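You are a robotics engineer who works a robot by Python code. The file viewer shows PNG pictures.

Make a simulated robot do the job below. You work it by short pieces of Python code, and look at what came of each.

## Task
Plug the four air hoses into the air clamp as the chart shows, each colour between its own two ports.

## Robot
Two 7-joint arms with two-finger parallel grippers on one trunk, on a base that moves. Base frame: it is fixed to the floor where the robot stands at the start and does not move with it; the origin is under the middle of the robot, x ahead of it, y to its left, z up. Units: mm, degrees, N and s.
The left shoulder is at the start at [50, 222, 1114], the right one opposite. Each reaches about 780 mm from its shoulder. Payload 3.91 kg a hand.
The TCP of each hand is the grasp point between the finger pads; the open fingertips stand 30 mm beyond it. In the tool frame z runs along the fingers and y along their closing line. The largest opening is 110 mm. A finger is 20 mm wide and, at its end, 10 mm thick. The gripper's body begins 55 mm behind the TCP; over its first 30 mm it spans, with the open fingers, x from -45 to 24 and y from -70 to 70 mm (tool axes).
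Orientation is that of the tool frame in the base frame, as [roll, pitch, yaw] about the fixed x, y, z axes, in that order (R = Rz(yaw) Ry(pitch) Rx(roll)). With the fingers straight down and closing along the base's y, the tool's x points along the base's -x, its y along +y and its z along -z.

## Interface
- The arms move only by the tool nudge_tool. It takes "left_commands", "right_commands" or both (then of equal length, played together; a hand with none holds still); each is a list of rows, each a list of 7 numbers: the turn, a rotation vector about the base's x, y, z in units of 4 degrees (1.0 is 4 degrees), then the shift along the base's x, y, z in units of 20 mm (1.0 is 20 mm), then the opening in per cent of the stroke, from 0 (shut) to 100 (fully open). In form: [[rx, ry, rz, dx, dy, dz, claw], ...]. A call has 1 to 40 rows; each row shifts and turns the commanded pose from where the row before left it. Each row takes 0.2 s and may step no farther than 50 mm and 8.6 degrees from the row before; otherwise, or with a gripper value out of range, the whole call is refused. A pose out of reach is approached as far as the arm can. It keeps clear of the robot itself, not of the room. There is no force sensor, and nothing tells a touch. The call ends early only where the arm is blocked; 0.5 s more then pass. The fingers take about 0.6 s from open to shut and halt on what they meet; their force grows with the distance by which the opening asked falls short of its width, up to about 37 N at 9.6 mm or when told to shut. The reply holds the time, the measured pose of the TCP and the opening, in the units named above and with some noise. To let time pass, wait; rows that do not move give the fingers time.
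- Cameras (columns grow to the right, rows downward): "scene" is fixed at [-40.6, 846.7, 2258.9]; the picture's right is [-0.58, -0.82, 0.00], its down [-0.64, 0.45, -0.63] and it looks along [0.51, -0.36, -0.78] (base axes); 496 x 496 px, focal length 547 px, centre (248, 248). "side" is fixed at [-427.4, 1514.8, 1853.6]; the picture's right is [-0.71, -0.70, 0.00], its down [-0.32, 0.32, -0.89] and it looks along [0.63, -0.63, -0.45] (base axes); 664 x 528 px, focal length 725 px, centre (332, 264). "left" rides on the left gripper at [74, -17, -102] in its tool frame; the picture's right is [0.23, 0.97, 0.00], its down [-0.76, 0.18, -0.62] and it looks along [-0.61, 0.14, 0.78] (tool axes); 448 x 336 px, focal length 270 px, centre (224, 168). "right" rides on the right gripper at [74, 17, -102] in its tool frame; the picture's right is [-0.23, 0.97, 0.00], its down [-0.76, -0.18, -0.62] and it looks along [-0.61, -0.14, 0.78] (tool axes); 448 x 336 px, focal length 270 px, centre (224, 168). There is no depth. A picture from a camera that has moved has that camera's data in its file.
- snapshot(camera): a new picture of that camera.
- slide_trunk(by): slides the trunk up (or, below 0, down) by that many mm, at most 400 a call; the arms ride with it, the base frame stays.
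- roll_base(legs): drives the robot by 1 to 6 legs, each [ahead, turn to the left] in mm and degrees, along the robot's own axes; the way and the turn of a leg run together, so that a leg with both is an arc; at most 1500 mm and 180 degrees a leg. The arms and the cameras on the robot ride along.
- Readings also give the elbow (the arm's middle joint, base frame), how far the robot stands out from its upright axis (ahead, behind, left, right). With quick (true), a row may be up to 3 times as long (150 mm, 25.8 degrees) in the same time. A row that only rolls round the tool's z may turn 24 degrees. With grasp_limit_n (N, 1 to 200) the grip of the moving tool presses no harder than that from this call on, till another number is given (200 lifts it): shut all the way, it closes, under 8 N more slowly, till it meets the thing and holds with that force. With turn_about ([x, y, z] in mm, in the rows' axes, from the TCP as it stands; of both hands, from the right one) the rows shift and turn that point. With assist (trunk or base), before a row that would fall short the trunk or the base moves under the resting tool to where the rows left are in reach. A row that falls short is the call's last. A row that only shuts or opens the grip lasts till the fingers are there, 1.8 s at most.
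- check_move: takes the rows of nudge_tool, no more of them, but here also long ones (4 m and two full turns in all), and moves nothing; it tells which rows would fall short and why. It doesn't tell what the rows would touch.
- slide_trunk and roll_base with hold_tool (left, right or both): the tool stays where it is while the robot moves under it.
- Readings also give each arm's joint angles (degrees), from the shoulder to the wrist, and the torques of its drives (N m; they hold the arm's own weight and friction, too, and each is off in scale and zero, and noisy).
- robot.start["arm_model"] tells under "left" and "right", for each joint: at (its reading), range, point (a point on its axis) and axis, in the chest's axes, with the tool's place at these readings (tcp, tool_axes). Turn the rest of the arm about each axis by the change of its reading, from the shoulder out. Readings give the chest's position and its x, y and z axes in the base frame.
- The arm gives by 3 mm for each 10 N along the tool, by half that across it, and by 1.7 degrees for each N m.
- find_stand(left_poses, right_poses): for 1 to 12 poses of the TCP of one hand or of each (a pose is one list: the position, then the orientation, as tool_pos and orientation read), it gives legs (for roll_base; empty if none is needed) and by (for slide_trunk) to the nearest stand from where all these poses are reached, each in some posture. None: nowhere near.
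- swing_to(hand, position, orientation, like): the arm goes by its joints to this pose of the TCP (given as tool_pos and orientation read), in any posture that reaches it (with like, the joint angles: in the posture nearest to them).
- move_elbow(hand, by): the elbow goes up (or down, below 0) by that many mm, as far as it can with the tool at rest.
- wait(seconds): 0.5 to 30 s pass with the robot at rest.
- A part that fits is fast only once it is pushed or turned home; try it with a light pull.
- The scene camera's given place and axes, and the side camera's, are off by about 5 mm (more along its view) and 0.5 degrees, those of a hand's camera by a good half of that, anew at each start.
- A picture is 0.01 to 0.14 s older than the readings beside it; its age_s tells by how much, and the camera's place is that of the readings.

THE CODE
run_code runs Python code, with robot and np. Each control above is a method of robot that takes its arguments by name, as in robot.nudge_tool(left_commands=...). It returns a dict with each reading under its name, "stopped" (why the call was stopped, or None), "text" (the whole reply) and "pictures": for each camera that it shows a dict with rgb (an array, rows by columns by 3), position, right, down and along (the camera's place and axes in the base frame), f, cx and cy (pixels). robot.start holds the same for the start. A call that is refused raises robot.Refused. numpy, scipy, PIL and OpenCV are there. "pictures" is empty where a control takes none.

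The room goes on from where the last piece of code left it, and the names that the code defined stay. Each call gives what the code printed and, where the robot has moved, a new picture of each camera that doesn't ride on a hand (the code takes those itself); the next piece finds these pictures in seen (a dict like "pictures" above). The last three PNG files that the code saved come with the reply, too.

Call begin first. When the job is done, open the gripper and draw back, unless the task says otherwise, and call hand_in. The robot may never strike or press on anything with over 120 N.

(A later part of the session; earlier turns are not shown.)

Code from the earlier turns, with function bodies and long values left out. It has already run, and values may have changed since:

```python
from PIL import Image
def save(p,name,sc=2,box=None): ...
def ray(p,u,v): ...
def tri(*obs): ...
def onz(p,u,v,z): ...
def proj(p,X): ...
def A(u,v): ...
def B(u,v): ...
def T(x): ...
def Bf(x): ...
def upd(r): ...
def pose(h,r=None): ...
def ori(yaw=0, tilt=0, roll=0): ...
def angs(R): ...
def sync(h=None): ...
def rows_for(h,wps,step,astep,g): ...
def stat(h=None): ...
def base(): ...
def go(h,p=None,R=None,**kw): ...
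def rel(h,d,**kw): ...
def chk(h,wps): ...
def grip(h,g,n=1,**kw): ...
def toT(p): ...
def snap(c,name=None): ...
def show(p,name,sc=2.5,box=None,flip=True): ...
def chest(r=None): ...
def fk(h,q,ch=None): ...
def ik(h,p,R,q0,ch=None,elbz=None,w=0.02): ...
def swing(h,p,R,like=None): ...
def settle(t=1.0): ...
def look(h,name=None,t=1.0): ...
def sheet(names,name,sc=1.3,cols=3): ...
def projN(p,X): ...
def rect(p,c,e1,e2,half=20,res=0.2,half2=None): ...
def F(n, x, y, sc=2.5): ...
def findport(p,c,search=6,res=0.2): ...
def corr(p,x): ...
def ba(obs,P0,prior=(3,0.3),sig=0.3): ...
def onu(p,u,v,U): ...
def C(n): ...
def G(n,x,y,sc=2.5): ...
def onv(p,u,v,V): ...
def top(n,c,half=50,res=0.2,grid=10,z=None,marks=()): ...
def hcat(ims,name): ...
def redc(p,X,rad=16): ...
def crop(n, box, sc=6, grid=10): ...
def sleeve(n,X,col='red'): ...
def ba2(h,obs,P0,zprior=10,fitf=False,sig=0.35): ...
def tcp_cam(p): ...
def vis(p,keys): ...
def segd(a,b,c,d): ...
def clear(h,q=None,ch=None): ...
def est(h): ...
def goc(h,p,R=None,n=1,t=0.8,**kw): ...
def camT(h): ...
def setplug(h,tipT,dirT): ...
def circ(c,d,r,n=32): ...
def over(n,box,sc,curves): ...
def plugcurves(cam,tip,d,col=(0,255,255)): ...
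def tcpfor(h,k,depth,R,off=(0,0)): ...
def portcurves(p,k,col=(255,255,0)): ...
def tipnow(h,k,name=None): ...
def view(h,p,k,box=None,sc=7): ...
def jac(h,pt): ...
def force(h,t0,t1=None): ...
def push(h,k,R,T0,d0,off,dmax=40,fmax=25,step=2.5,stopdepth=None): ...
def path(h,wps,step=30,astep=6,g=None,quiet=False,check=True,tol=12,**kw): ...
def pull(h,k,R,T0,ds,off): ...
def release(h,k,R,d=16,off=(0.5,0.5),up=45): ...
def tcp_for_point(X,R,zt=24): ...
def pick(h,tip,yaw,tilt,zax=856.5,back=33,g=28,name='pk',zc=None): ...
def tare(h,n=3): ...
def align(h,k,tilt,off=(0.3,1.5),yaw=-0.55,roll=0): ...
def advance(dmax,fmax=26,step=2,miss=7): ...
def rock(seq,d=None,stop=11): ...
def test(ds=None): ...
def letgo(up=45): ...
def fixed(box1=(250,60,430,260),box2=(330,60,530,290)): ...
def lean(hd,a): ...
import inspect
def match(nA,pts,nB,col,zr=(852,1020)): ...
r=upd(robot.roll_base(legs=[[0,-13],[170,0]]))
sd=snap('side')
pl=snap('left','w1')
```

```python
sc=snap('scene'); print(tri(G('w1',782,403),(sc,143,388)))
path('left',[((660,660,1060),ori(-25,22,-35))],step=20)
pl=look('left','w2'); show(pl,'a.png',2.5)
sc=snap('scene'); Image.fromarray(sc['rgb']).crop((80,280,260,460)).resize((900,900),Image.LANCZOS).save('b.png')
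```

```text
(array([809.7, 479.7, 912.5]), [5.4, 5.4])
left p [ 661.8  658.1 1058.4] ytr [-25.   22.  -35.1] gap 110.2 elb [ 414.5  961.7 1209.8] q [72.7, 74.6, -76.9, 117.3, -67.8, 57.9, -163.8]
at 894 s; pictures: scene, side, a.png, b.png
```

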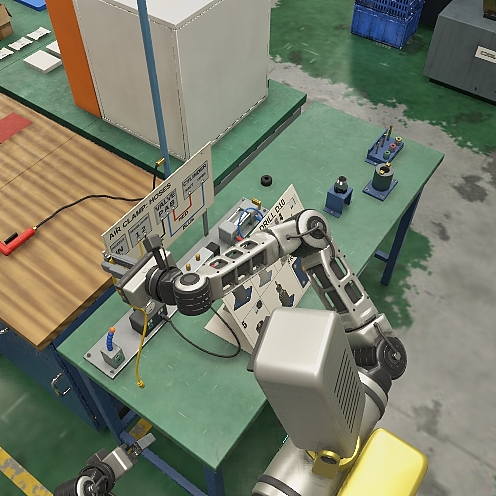

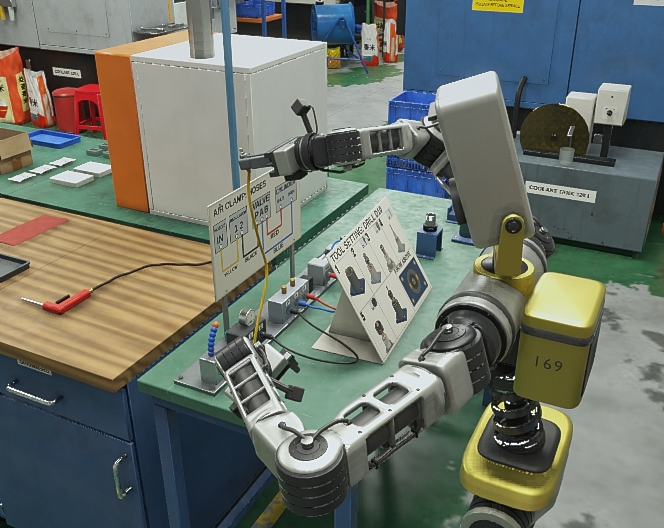

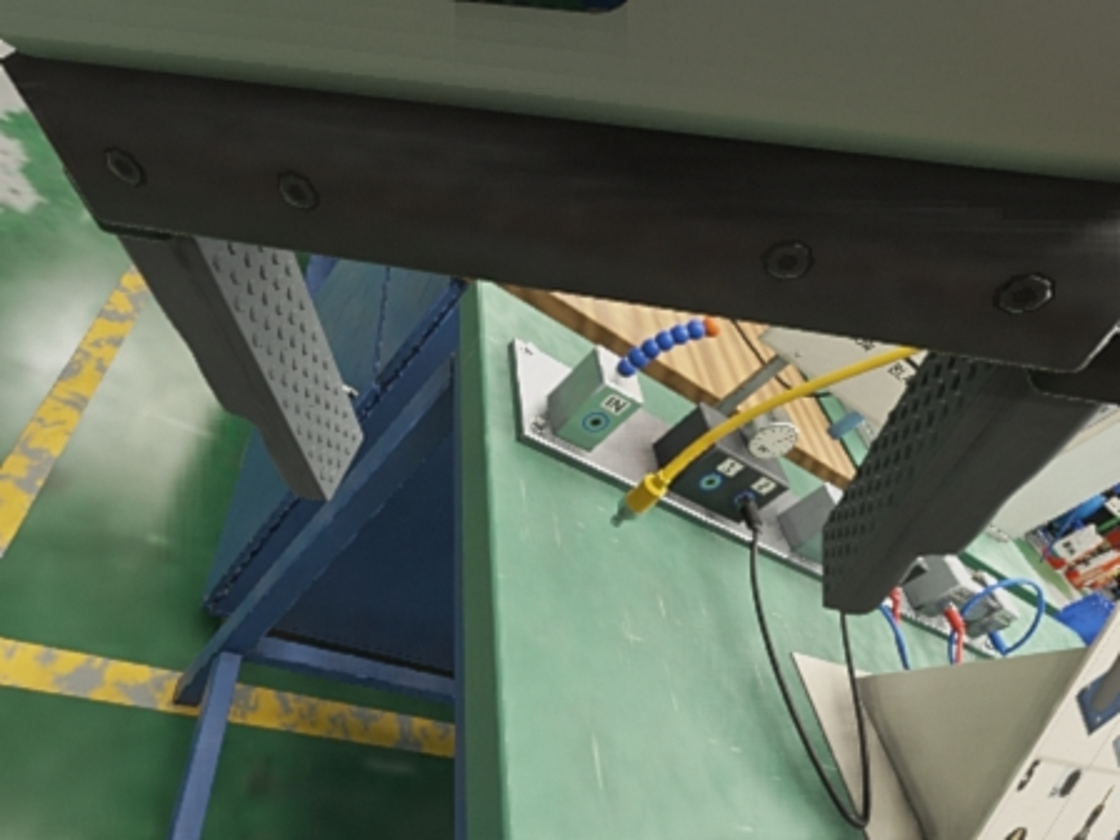

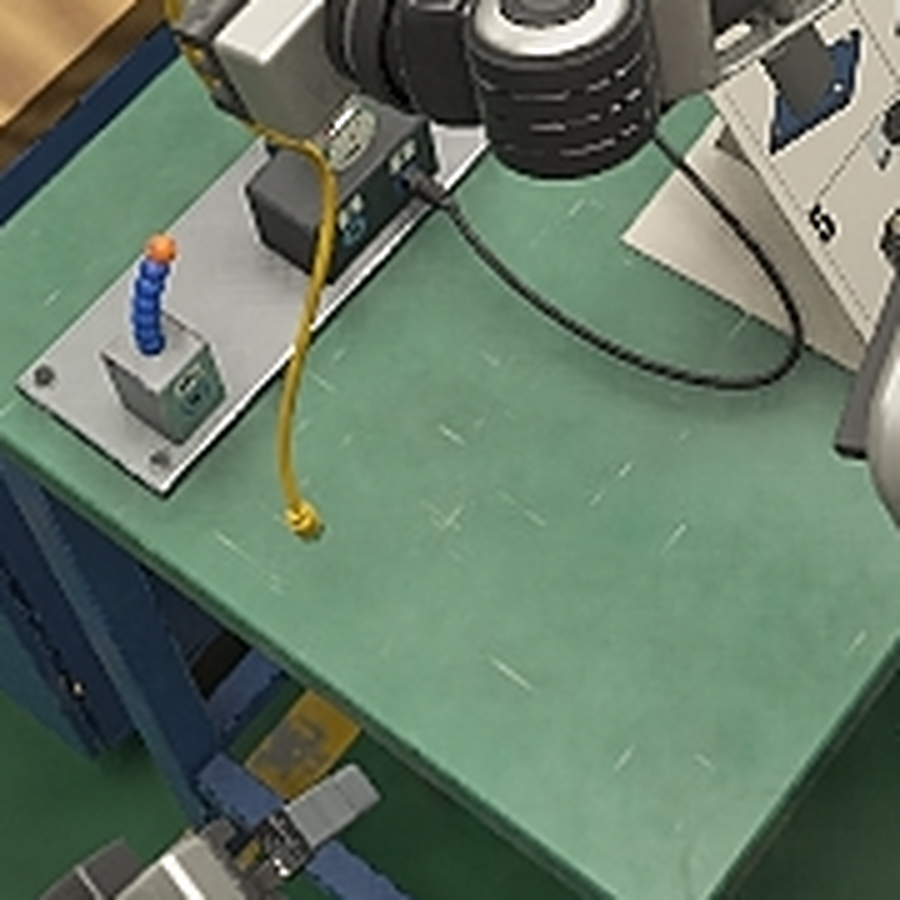

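```python
path('right',[((830,408,1380),ori(-178,-72))],step=6); settle(2)
path('right',[((830,408,1348),ori(-178,-70))],step=5); settle(.5)
p1=snap('left','w3')
path('right',[((740,408,1335),ori(-178,-68)),((680,408,1280),ori(-178,-62))],step=8)
p2=look('left','w4'); print(clear('right'))
show(p1,'a.png',2);show(p2,'b.png',2.5)
```

```text
right p [ 831.   408.6 1381.1] ytr [-177.8  -72.    -0.1] gap 13.3 elb [ 555.6  134.8 1379.7] q [121.0, 22.9, -89.4, 94.6, -128.7, 76.3, 74.8]
right p [ 829.7  410.1 1350. ] ytr [-178.3  -70.2   -0.1] gap 13.3 elb [ 560.9  133.  1372.1] q [119.6, 23.4, -91.9, 97.3, -129.5, 76.4, 78.2]
right p [ 680.5  409.8 1280.5] ytr [-178.  -62.    0.] gap 13.3 elb [ 548.3  118.3 1380.3] q [122.2, 26.4, -87.9, 127.7, -118.3, 95.1, 98.0]
(353, 353, 274)
at 909 s; pictures: scene, side, a.png, b.png
```

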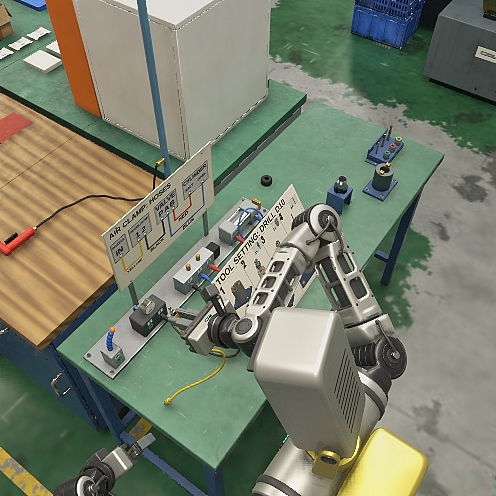

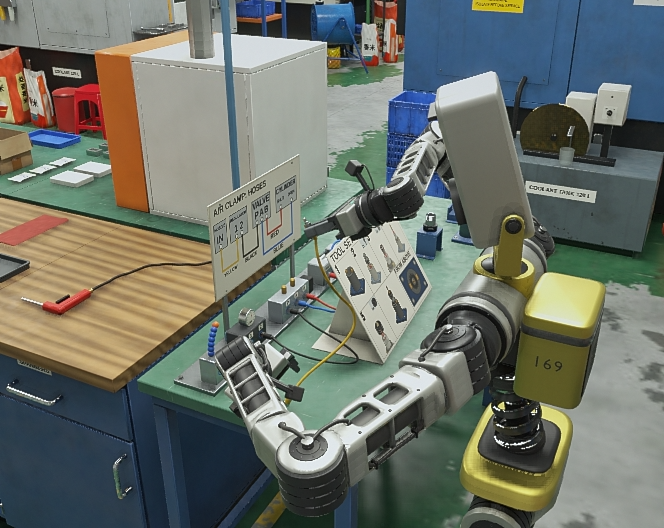

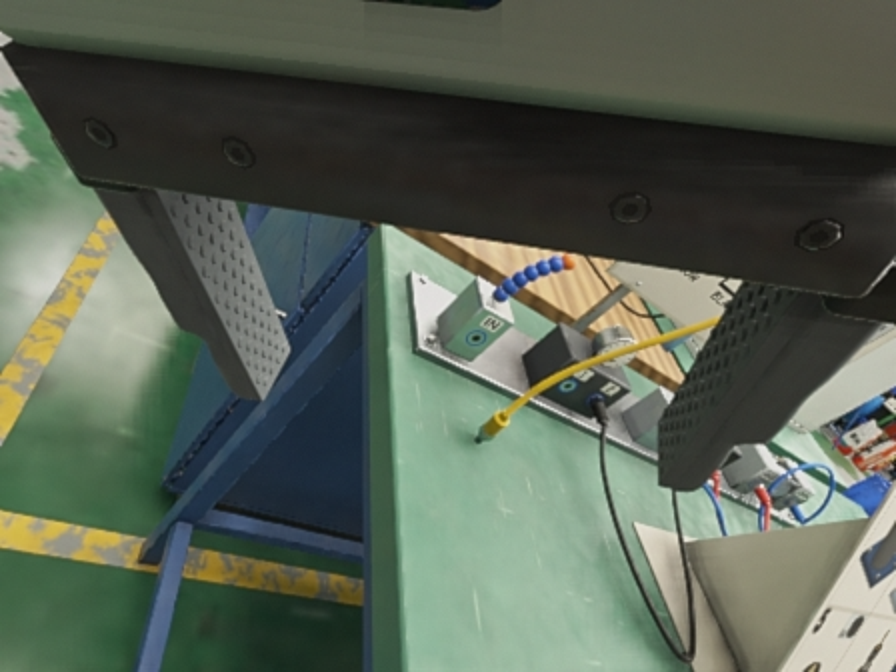

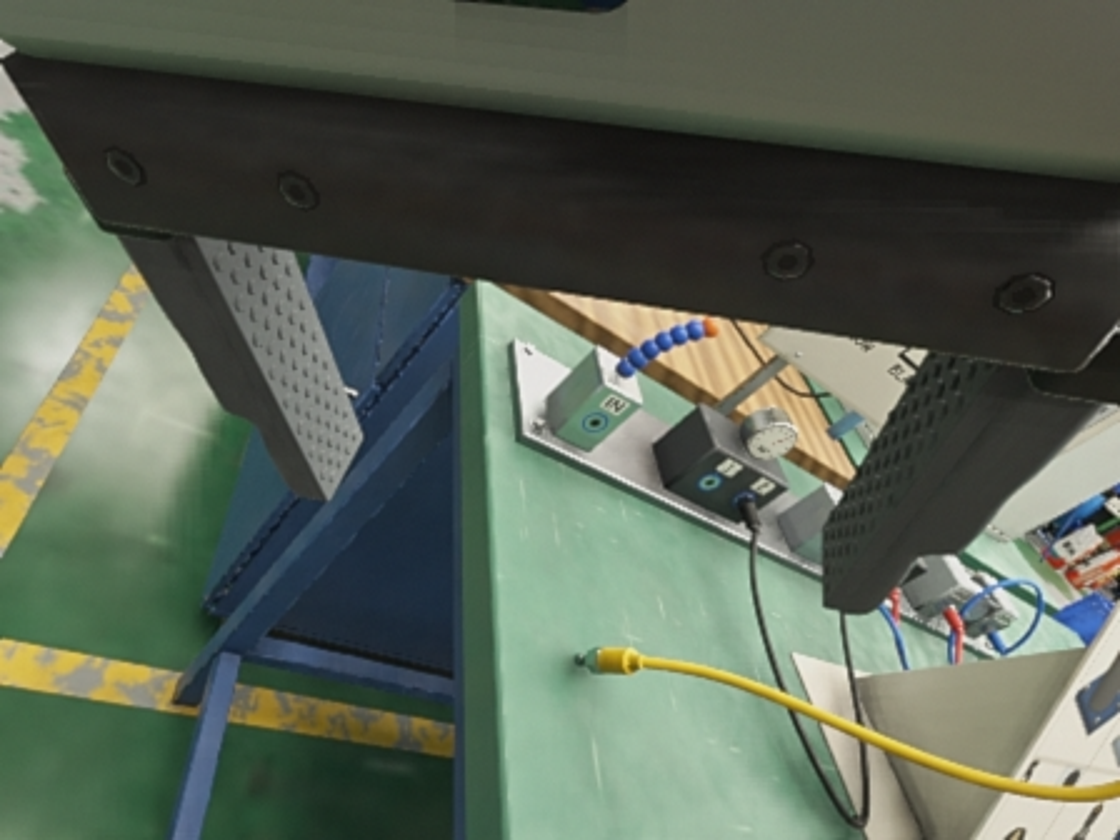

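```python
path('right',[((720,400,1200),ori(-178,-50)),((770,385,1110),ori(-180,-38))],step=8)
p2=look('left','w5'); print(clear('right'))
show(p2,'a.png',2.5)
sc=snap('scene'); Image.fromarray(sc['rgb']).crop((100,280,280,460)).resize((900,900),Image.LANCZOS).save('b.png')
```

```text
right p [ 770.   386.9 1109.2] ytr [-179.8  -37.8    0.2] gap 13.3 elb [ 581.5  109.  1293.9] q [102.3, 28.3, -99.3, 109.4, -119.0, 78.2, 85.7]
(227, 265, 172)
at 915 s; pictures: scene, side, a.png, b.png
```

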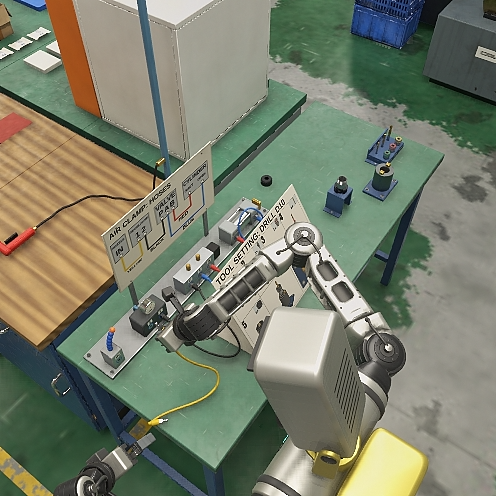

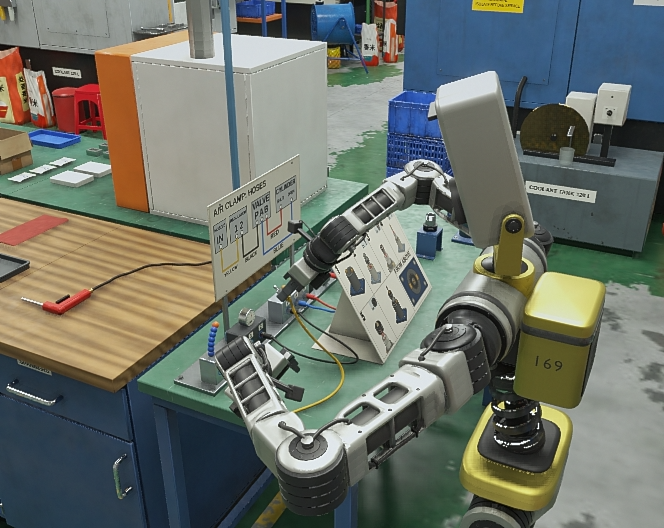

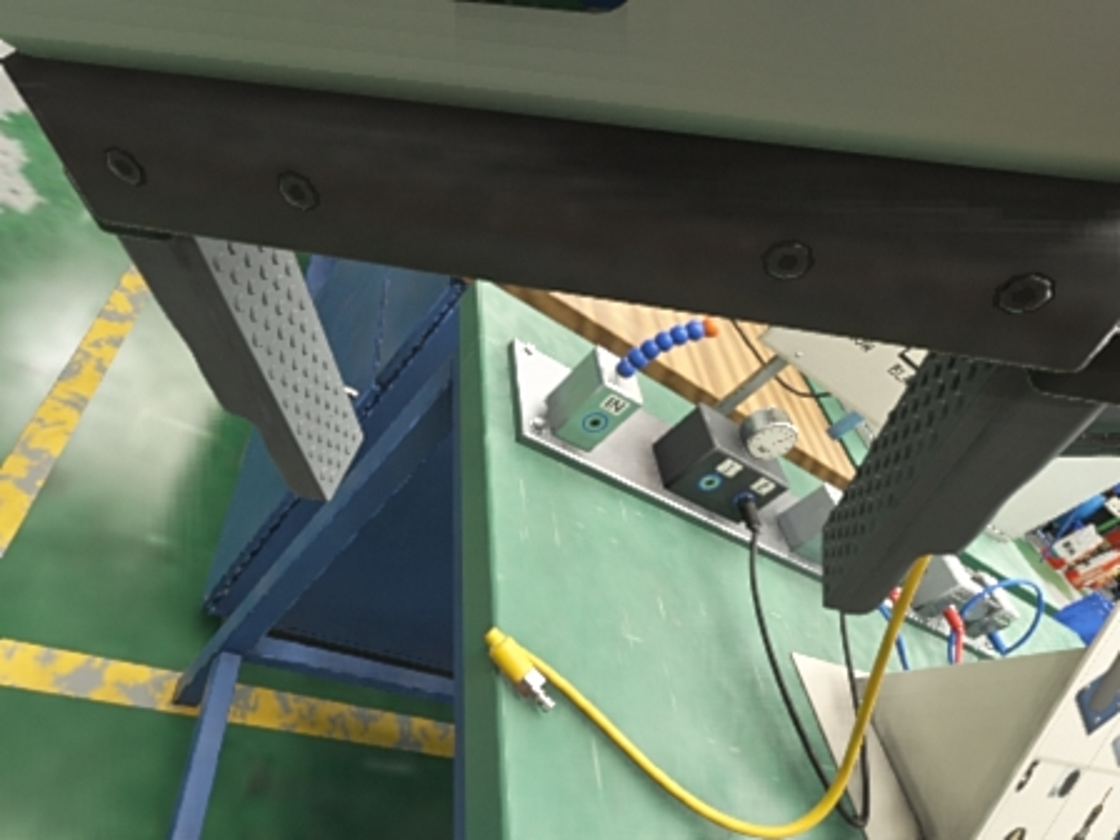

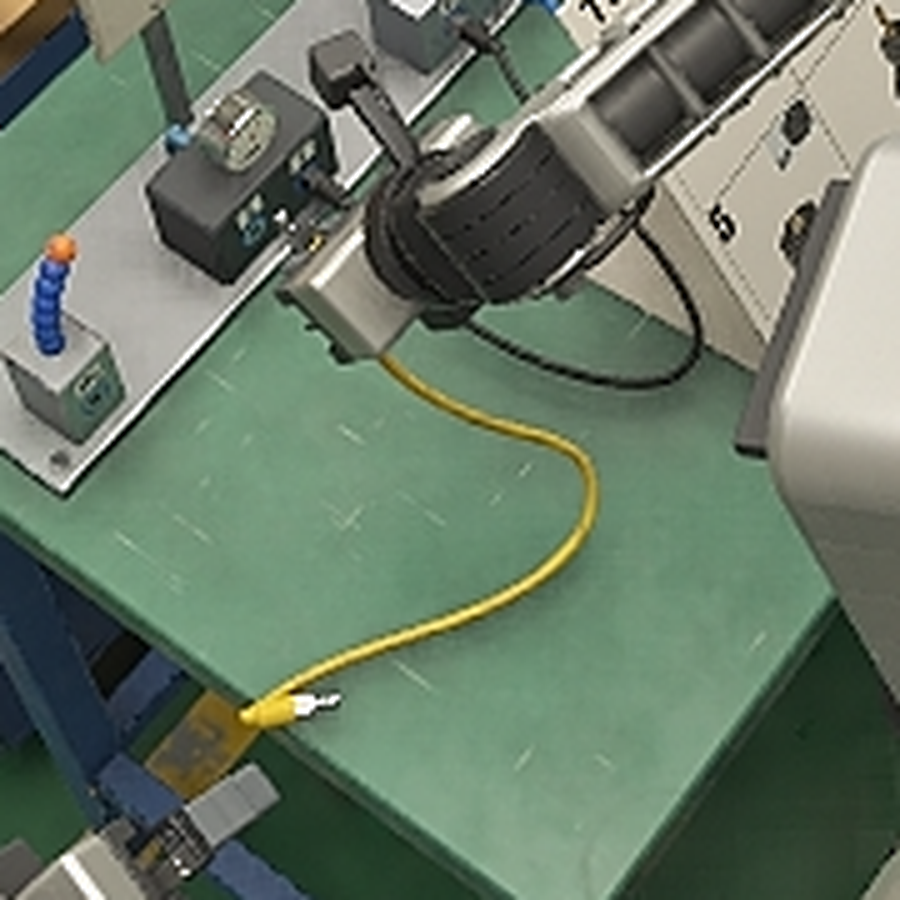

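```python
path('right',[((800,370,1220),ori(-190,-45)),((850,370,1330),ori(-200,-55))],step=8)
p2=look('left','w6'); print(clear('right'))
show(p2,'a.png',2.5)
def scn(name='b.png'):
    sc=snap('scene'); Image.fromarray(sc['rgb']).crop((100,280,280,460)).resize((900,900),Image.LANCZOS).save(name)
scn()
```

```text
right p [ 850.1  371.3 1330.9] ytr [160.1 -54.5  -0.1] gap 13.3 elb [ 568.4  175.9 1380.9] q [120.0, 14.9, -93.2, 78.3, -116.4, 91.6, 78.8]
(332, 338, 278)
at 923 s; pictures: scene, side, a.png, b.png
```

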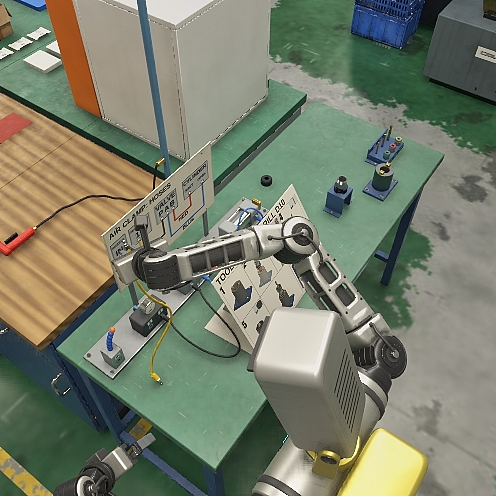

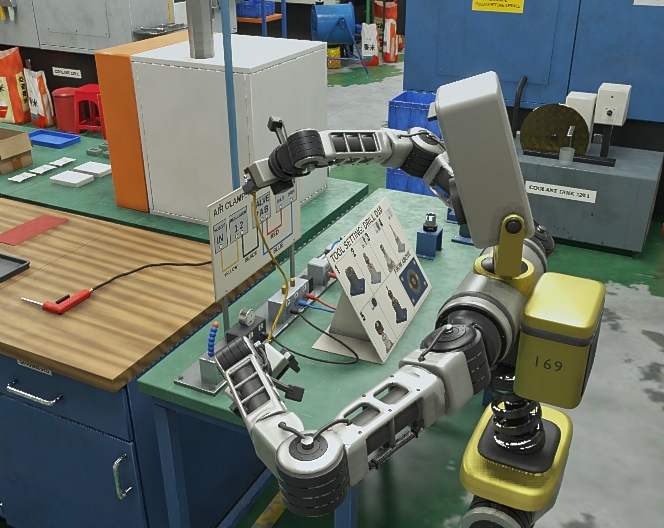

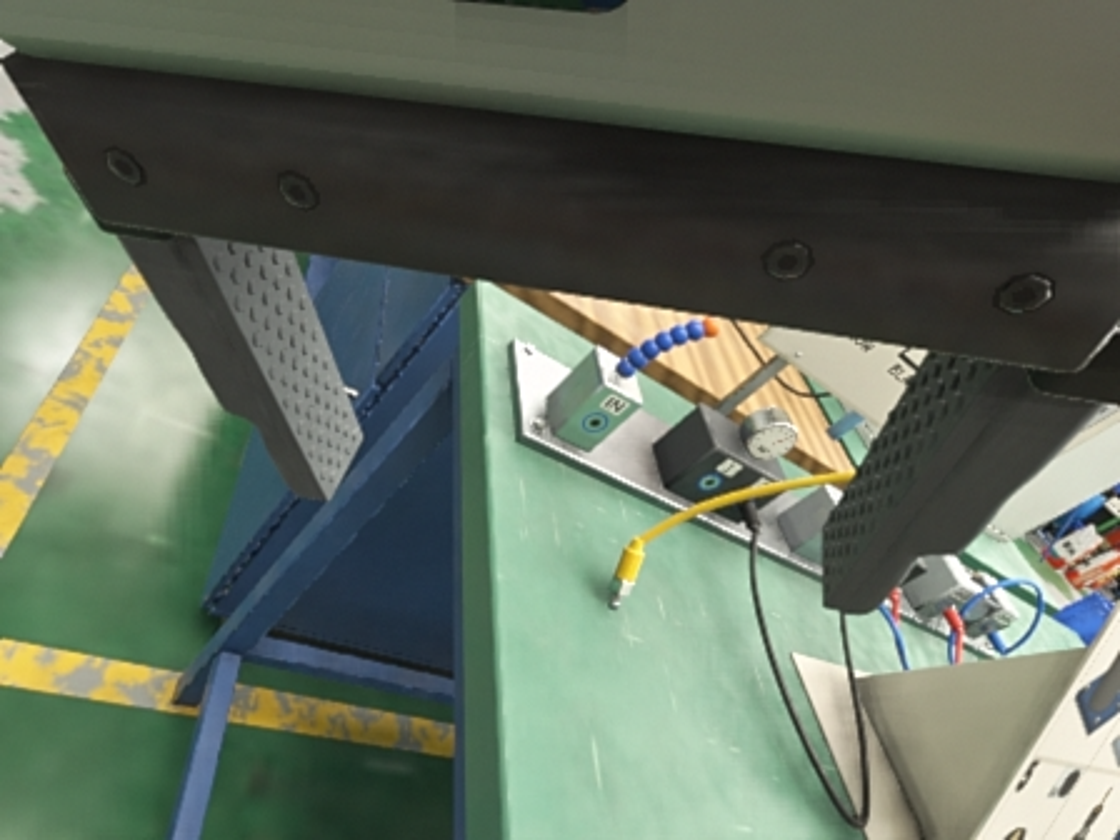

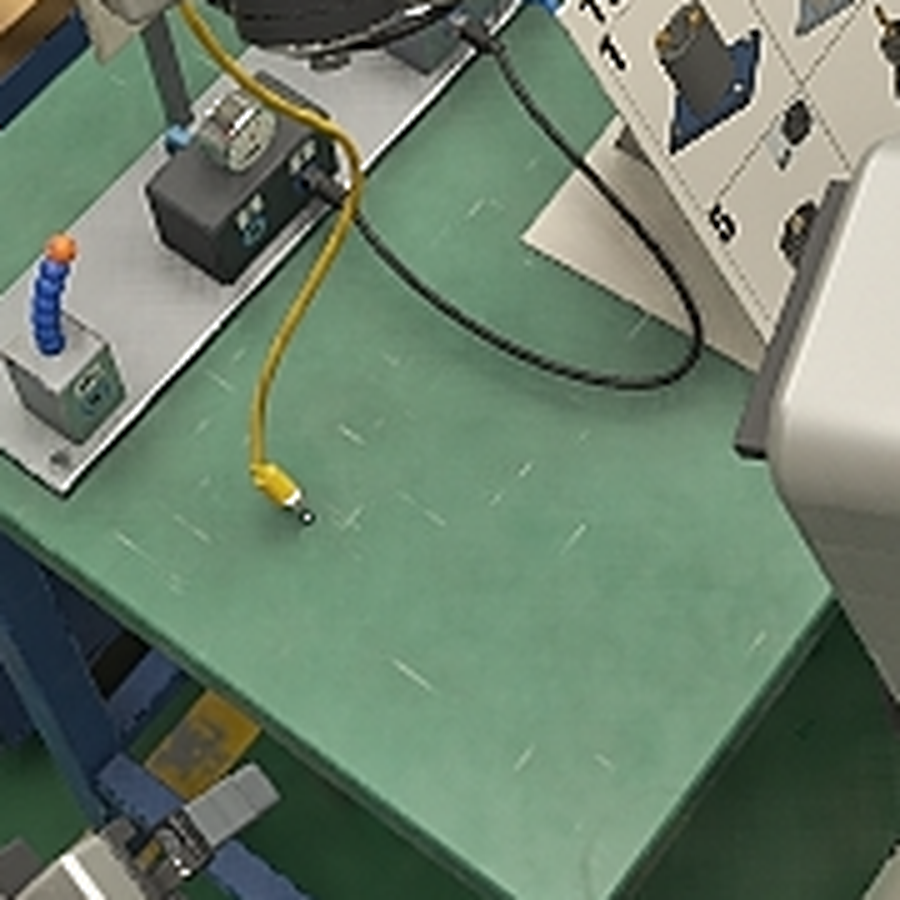

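```python
path('right',[((840,390,1390),ori(-215,-55)),((830,410,1390),ori(-235,-50))],step=8,astep=3); settle(3)
p2=snap('left','w7'); print(clear('right'))
show(p2,'a.png',2.5); scn()
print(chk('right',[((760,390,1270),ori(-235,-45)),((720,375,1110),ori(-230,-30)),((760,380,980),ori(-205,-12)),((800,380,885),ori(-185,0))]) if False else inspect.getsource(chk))
```

```text
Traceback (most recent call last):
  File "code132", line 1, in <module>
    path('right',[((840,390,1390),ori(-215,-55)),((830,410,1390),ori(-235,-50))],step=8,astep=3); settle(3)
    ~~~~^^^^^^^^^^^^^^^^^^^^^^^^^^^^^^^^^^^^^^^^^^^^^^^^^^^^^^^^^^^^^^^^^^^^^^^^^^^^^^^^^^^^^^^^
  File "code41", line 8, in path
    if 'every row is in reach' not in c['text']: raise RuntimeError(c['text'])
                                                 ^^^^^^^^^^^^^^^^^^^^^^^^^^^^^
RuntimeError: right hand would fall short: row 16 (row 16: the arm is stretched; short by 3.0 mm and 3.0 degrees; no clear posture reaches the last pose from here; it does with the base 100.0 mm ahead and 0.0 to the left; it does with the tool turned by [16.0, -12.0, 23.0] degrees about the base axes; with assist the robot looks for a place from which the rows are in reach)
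at 923 s; pictures: scene, side
```

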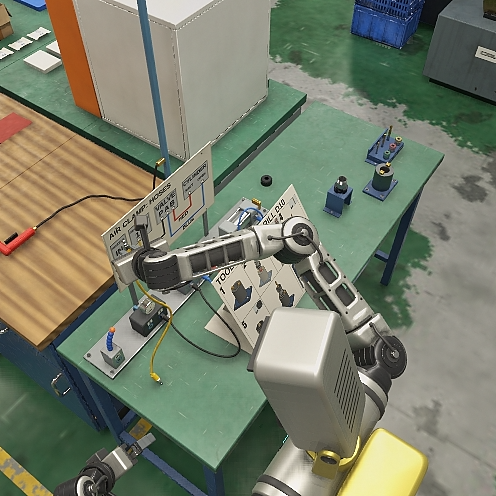

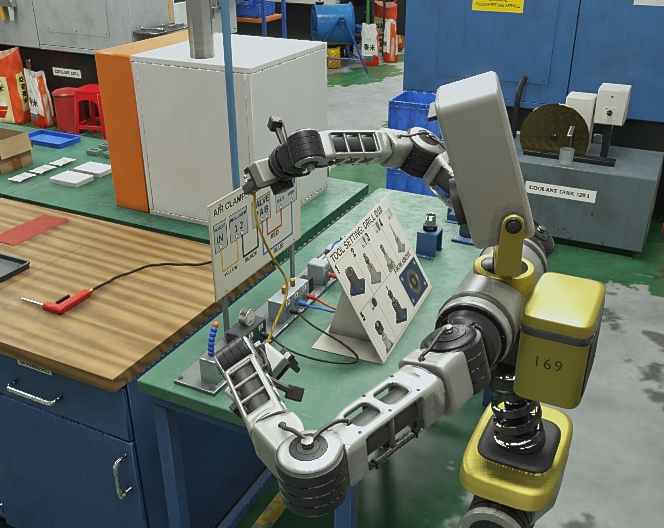

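```python
path('right',[((845,380,1385),ori(-205,-62)),((845,395,1385),ori(-210,-64))],step=8,astep=3); settle(3)
p1=snap('left','w7'); sc=snap('scene')
path('right',[((845,395,1345),ori(-210,-62))],step=5); settle(.5)
p2=snap('left','w8')
path('right',[((790,370,1330),ori(-213,-58)),((760,345,1270),ori(-215,-50))],step=6)
p3=look('left','w9'); print(clear('right'))
hcat([crop(p,(180,130,380,336),3,0) for p in (p1,p2,p3)],'a.png'); scn()
```

```text
right p [ 845.8  395.  1384.6] ytr [150.3 -63.5  -0.1] gap 13.3 elb [ 561.5  235.4 1404.4] q [125.0, 3.4, -95.6, 66.3, -121.0, 98.4, 82.0]
right p [ 844.4  396.  1344.7] ytr [150.2 -61.2  -0. ] gap 13.3 elb [ 574.   227.  1390.7] q [121.7, 5.3, -96.1, 71.5, -120.9, 98.8, 86.6]
right p [ 759.8  346.2 1269.3] ytr [145.2 -49.7  -0.1] gap 13.3 elb [ 544.2  156.3 1413.1] q [128.2, 18.7, -104.5, 99.1, -101.9, 100.2, 106.6]
(348, 375, 204)
at 938 s; pictures: scene, side, a.png, b.png
```

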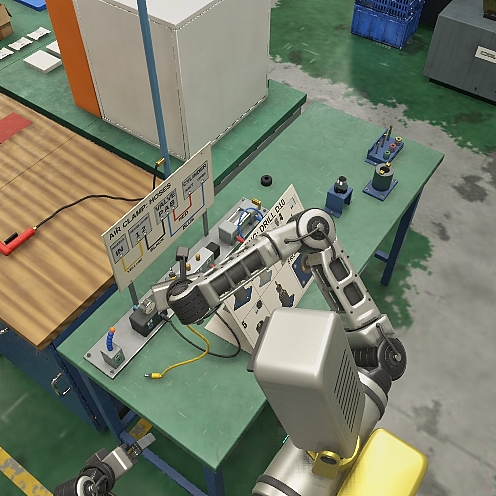

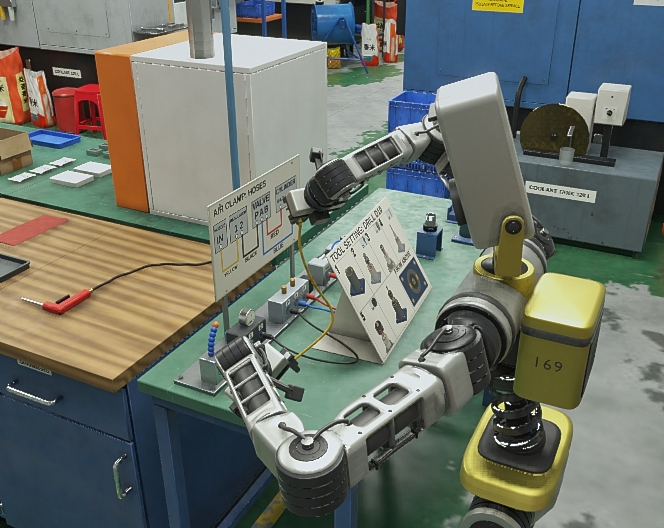

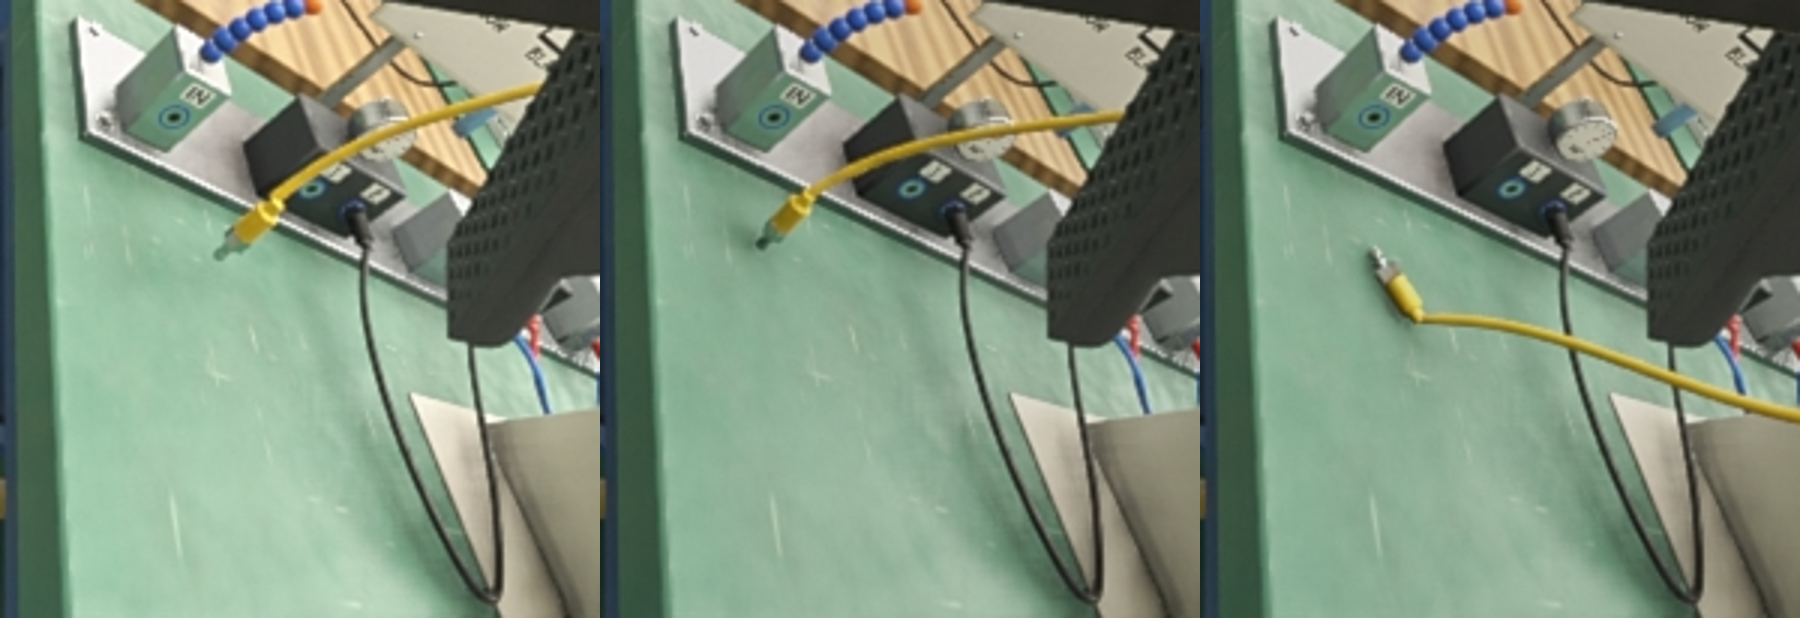

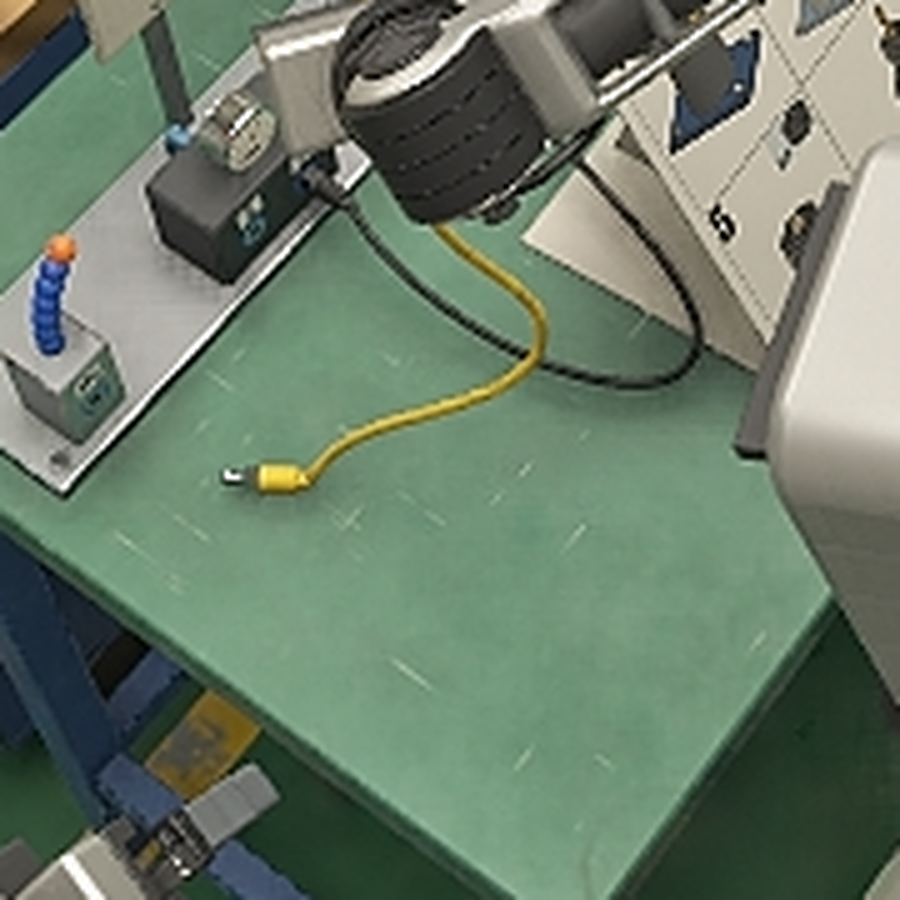

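```python
ims=[]
for p,R in [((715,335,1200),ori(-215,-40)),((690,335,1120),ori(-215,-30))]:
    path('right',[(p,R)],step=6); ims.append(look('left','w10')); print(clear('right'))
hcat([crop(p,(180,130,448,336),3,0) for p in ims],'a.png'); scn()
```

```text
right p [ 715.7  336.5 1200.2] ytr [144.8 -39.6  -0.2] gap 13.3 elb [ 550.4  125.2 1383.2] q [122.8, 25.0, -103.3, 111.3, -97.4, 98.7, 115.5]
(318, 350, 160)
right p [ 691.2  335.5 1119. ] ytr [144.8 -29.7  -0.3] gap 13.3 elb [ 562.7  110.2 1342.2] q [114.6, 28.1, -106.1, 117.4, -98.1, 92.0, 121.6]
(273, 315, 146)
at 947 s; pictures: scene, side, a.png, b.png
```

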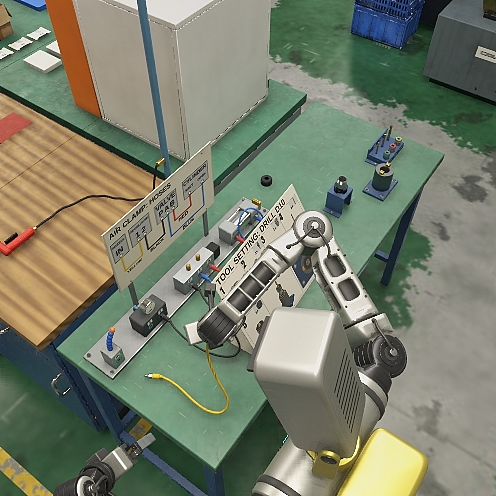

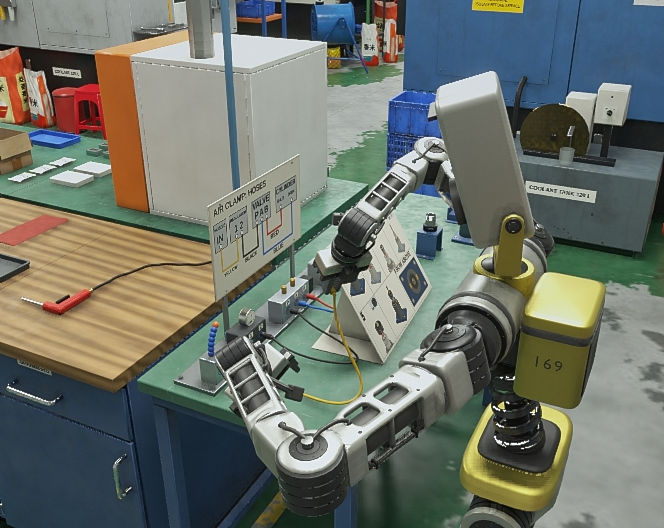

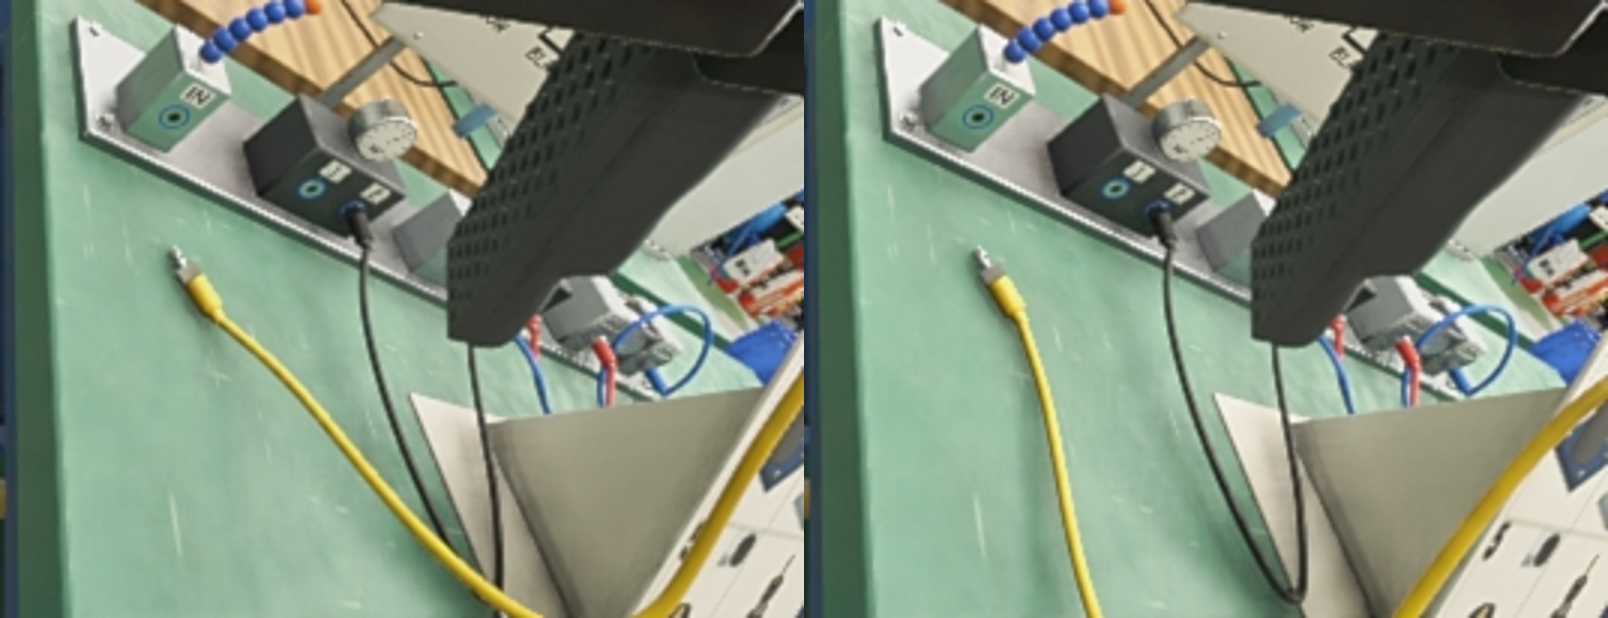

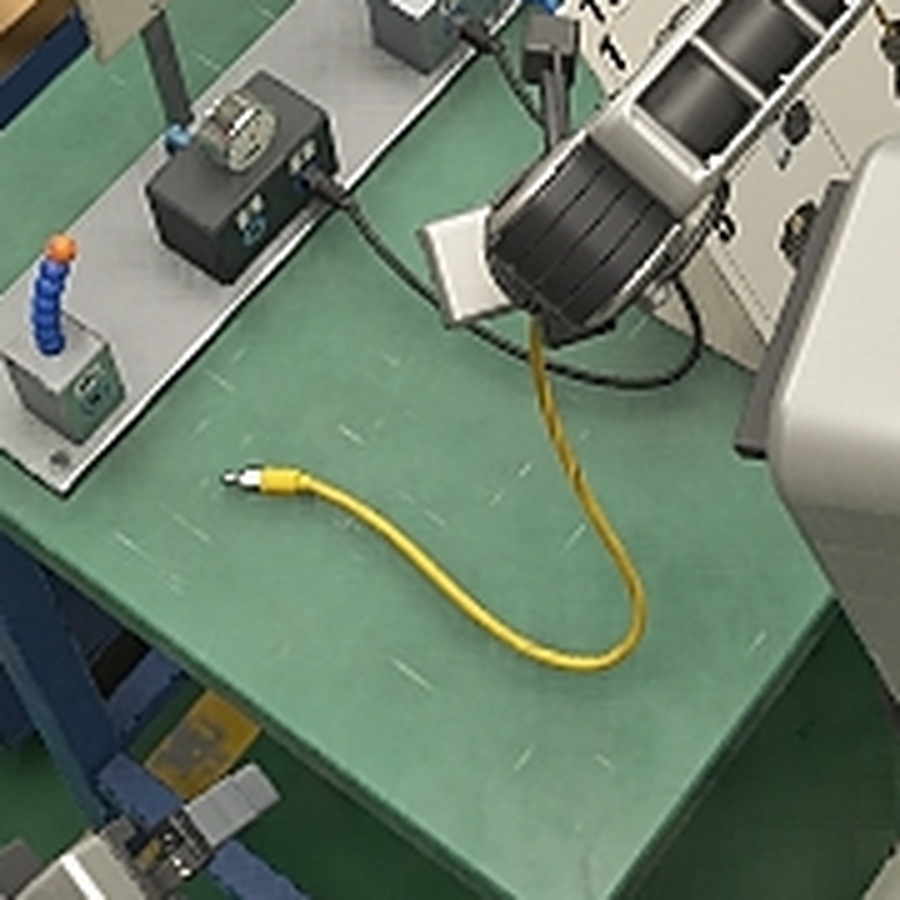

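```python
ims=[]
for p,R in [((740,350,1050),ori(-200,-20)),((782,357,965),ori(-185,-10)),((795,358,905),ori(-178,-2))]:
    path('right',[(p,R)],step=6); ims.append(look('left','w10',.5)); print(clear('right'))
hcat([crop(p,(180,130,448,336),2.2,0) for p in ims],'a.png'); scn()
```

```text
right p [ 739.4  350.1 1049.2] ytr [160.  -19.4  -0.2] gap 13.3 elb [ 580.9  109.1 1296.9] q [104.1, 28.2, -108.6, 104.8, -100.5, 77.4, 98.0]
(201, 270, 151)
right p [782.2 359.9 964.8] ytr [175.1  -9.5   0.1] gap 13.3 elb [ 595.7  134.  1235.1] q [91.9, 23.1, -108.7, 84.4, -95.7, 68.6, 68.1]
(124, 221, 148)
right p [793.5 359.7 905.6] ytr [-178.1   -1.7   -0.1] gap 13.3 elb [ 604.   164.5 1196.5] q [83.3, 17.3, -107.8, 67.6, -89.7, 68.1, 49.4]
(93, 193, 146)
Traceback (most recent call last):
  File "code135", line 4, in <module>
    hcat([crop(p,(180,130,448,336),2.2,0) for p in ims],'a.png'); scn()
          ~~~~^^^^^^^^^^^^^^^^^^^^^^^^^^^
  File "code22", line 8, in crop
    im=Image.fromarray(p['rgb']).rotate(180).crop(box); im=im.resize((im.width*sc,im.height*sc),Image.BICUBIC); d=ImageDraw.Draw(im,'RGBA')
                                                           ~~~~~~~~~^^^^^^^^^^^^^^^^^^^^^^^^^^^^^^^^^^^^^^^^^^
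TypeError: 'float' object cannot be interpreted as an integer
at 958 s; pictures: scene, side
```

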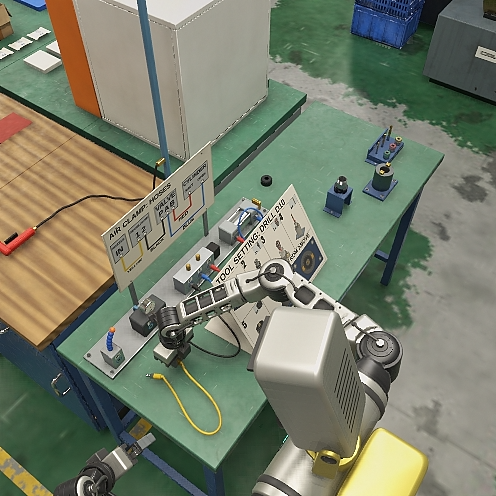

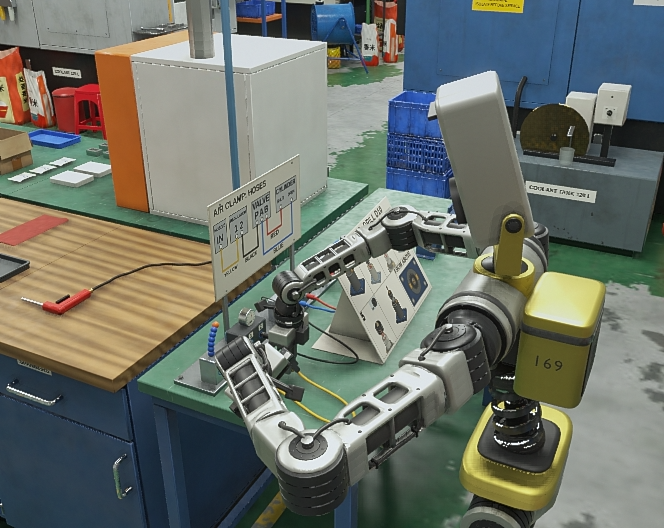

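```python
goc('right',(795,362,882.5),ori(-176,-1),step=5); print(clear('right'))
p0=snap('right')
grip('right',28); settle(.6); p1=snap('right')
path('right',[((790,362,950),ori(-176,-5))],step=10); p2=look('right','ylay')
hcat([crop(p,(110,110,340,336),2,0) for p in (p0,p1,p2)],'a.png'); show(snap('left'),'b.png',2.5)
```

```text
right p [796.5 361.7 882.4] ytr [-176.    -0.6    0. ] gap 13.3 elb [ 601.6  174.5 1182.4] q [80.4, 14.8, -108.0, 62.5, -89.5, 67.2, 45.0]
(93, 186, 155)
gap 30.3
right p [791.3 362.8 948.9] ytr [-176.1   -4.9   -0.2] gap 30.3 elb [ 601.9  146.7 1230.9] q [89.9, 19.9, -109.1, 75.7, -89.1, 68.3, 52.3]
at 965 s; pictures: scene, side, a.png, b.png
```

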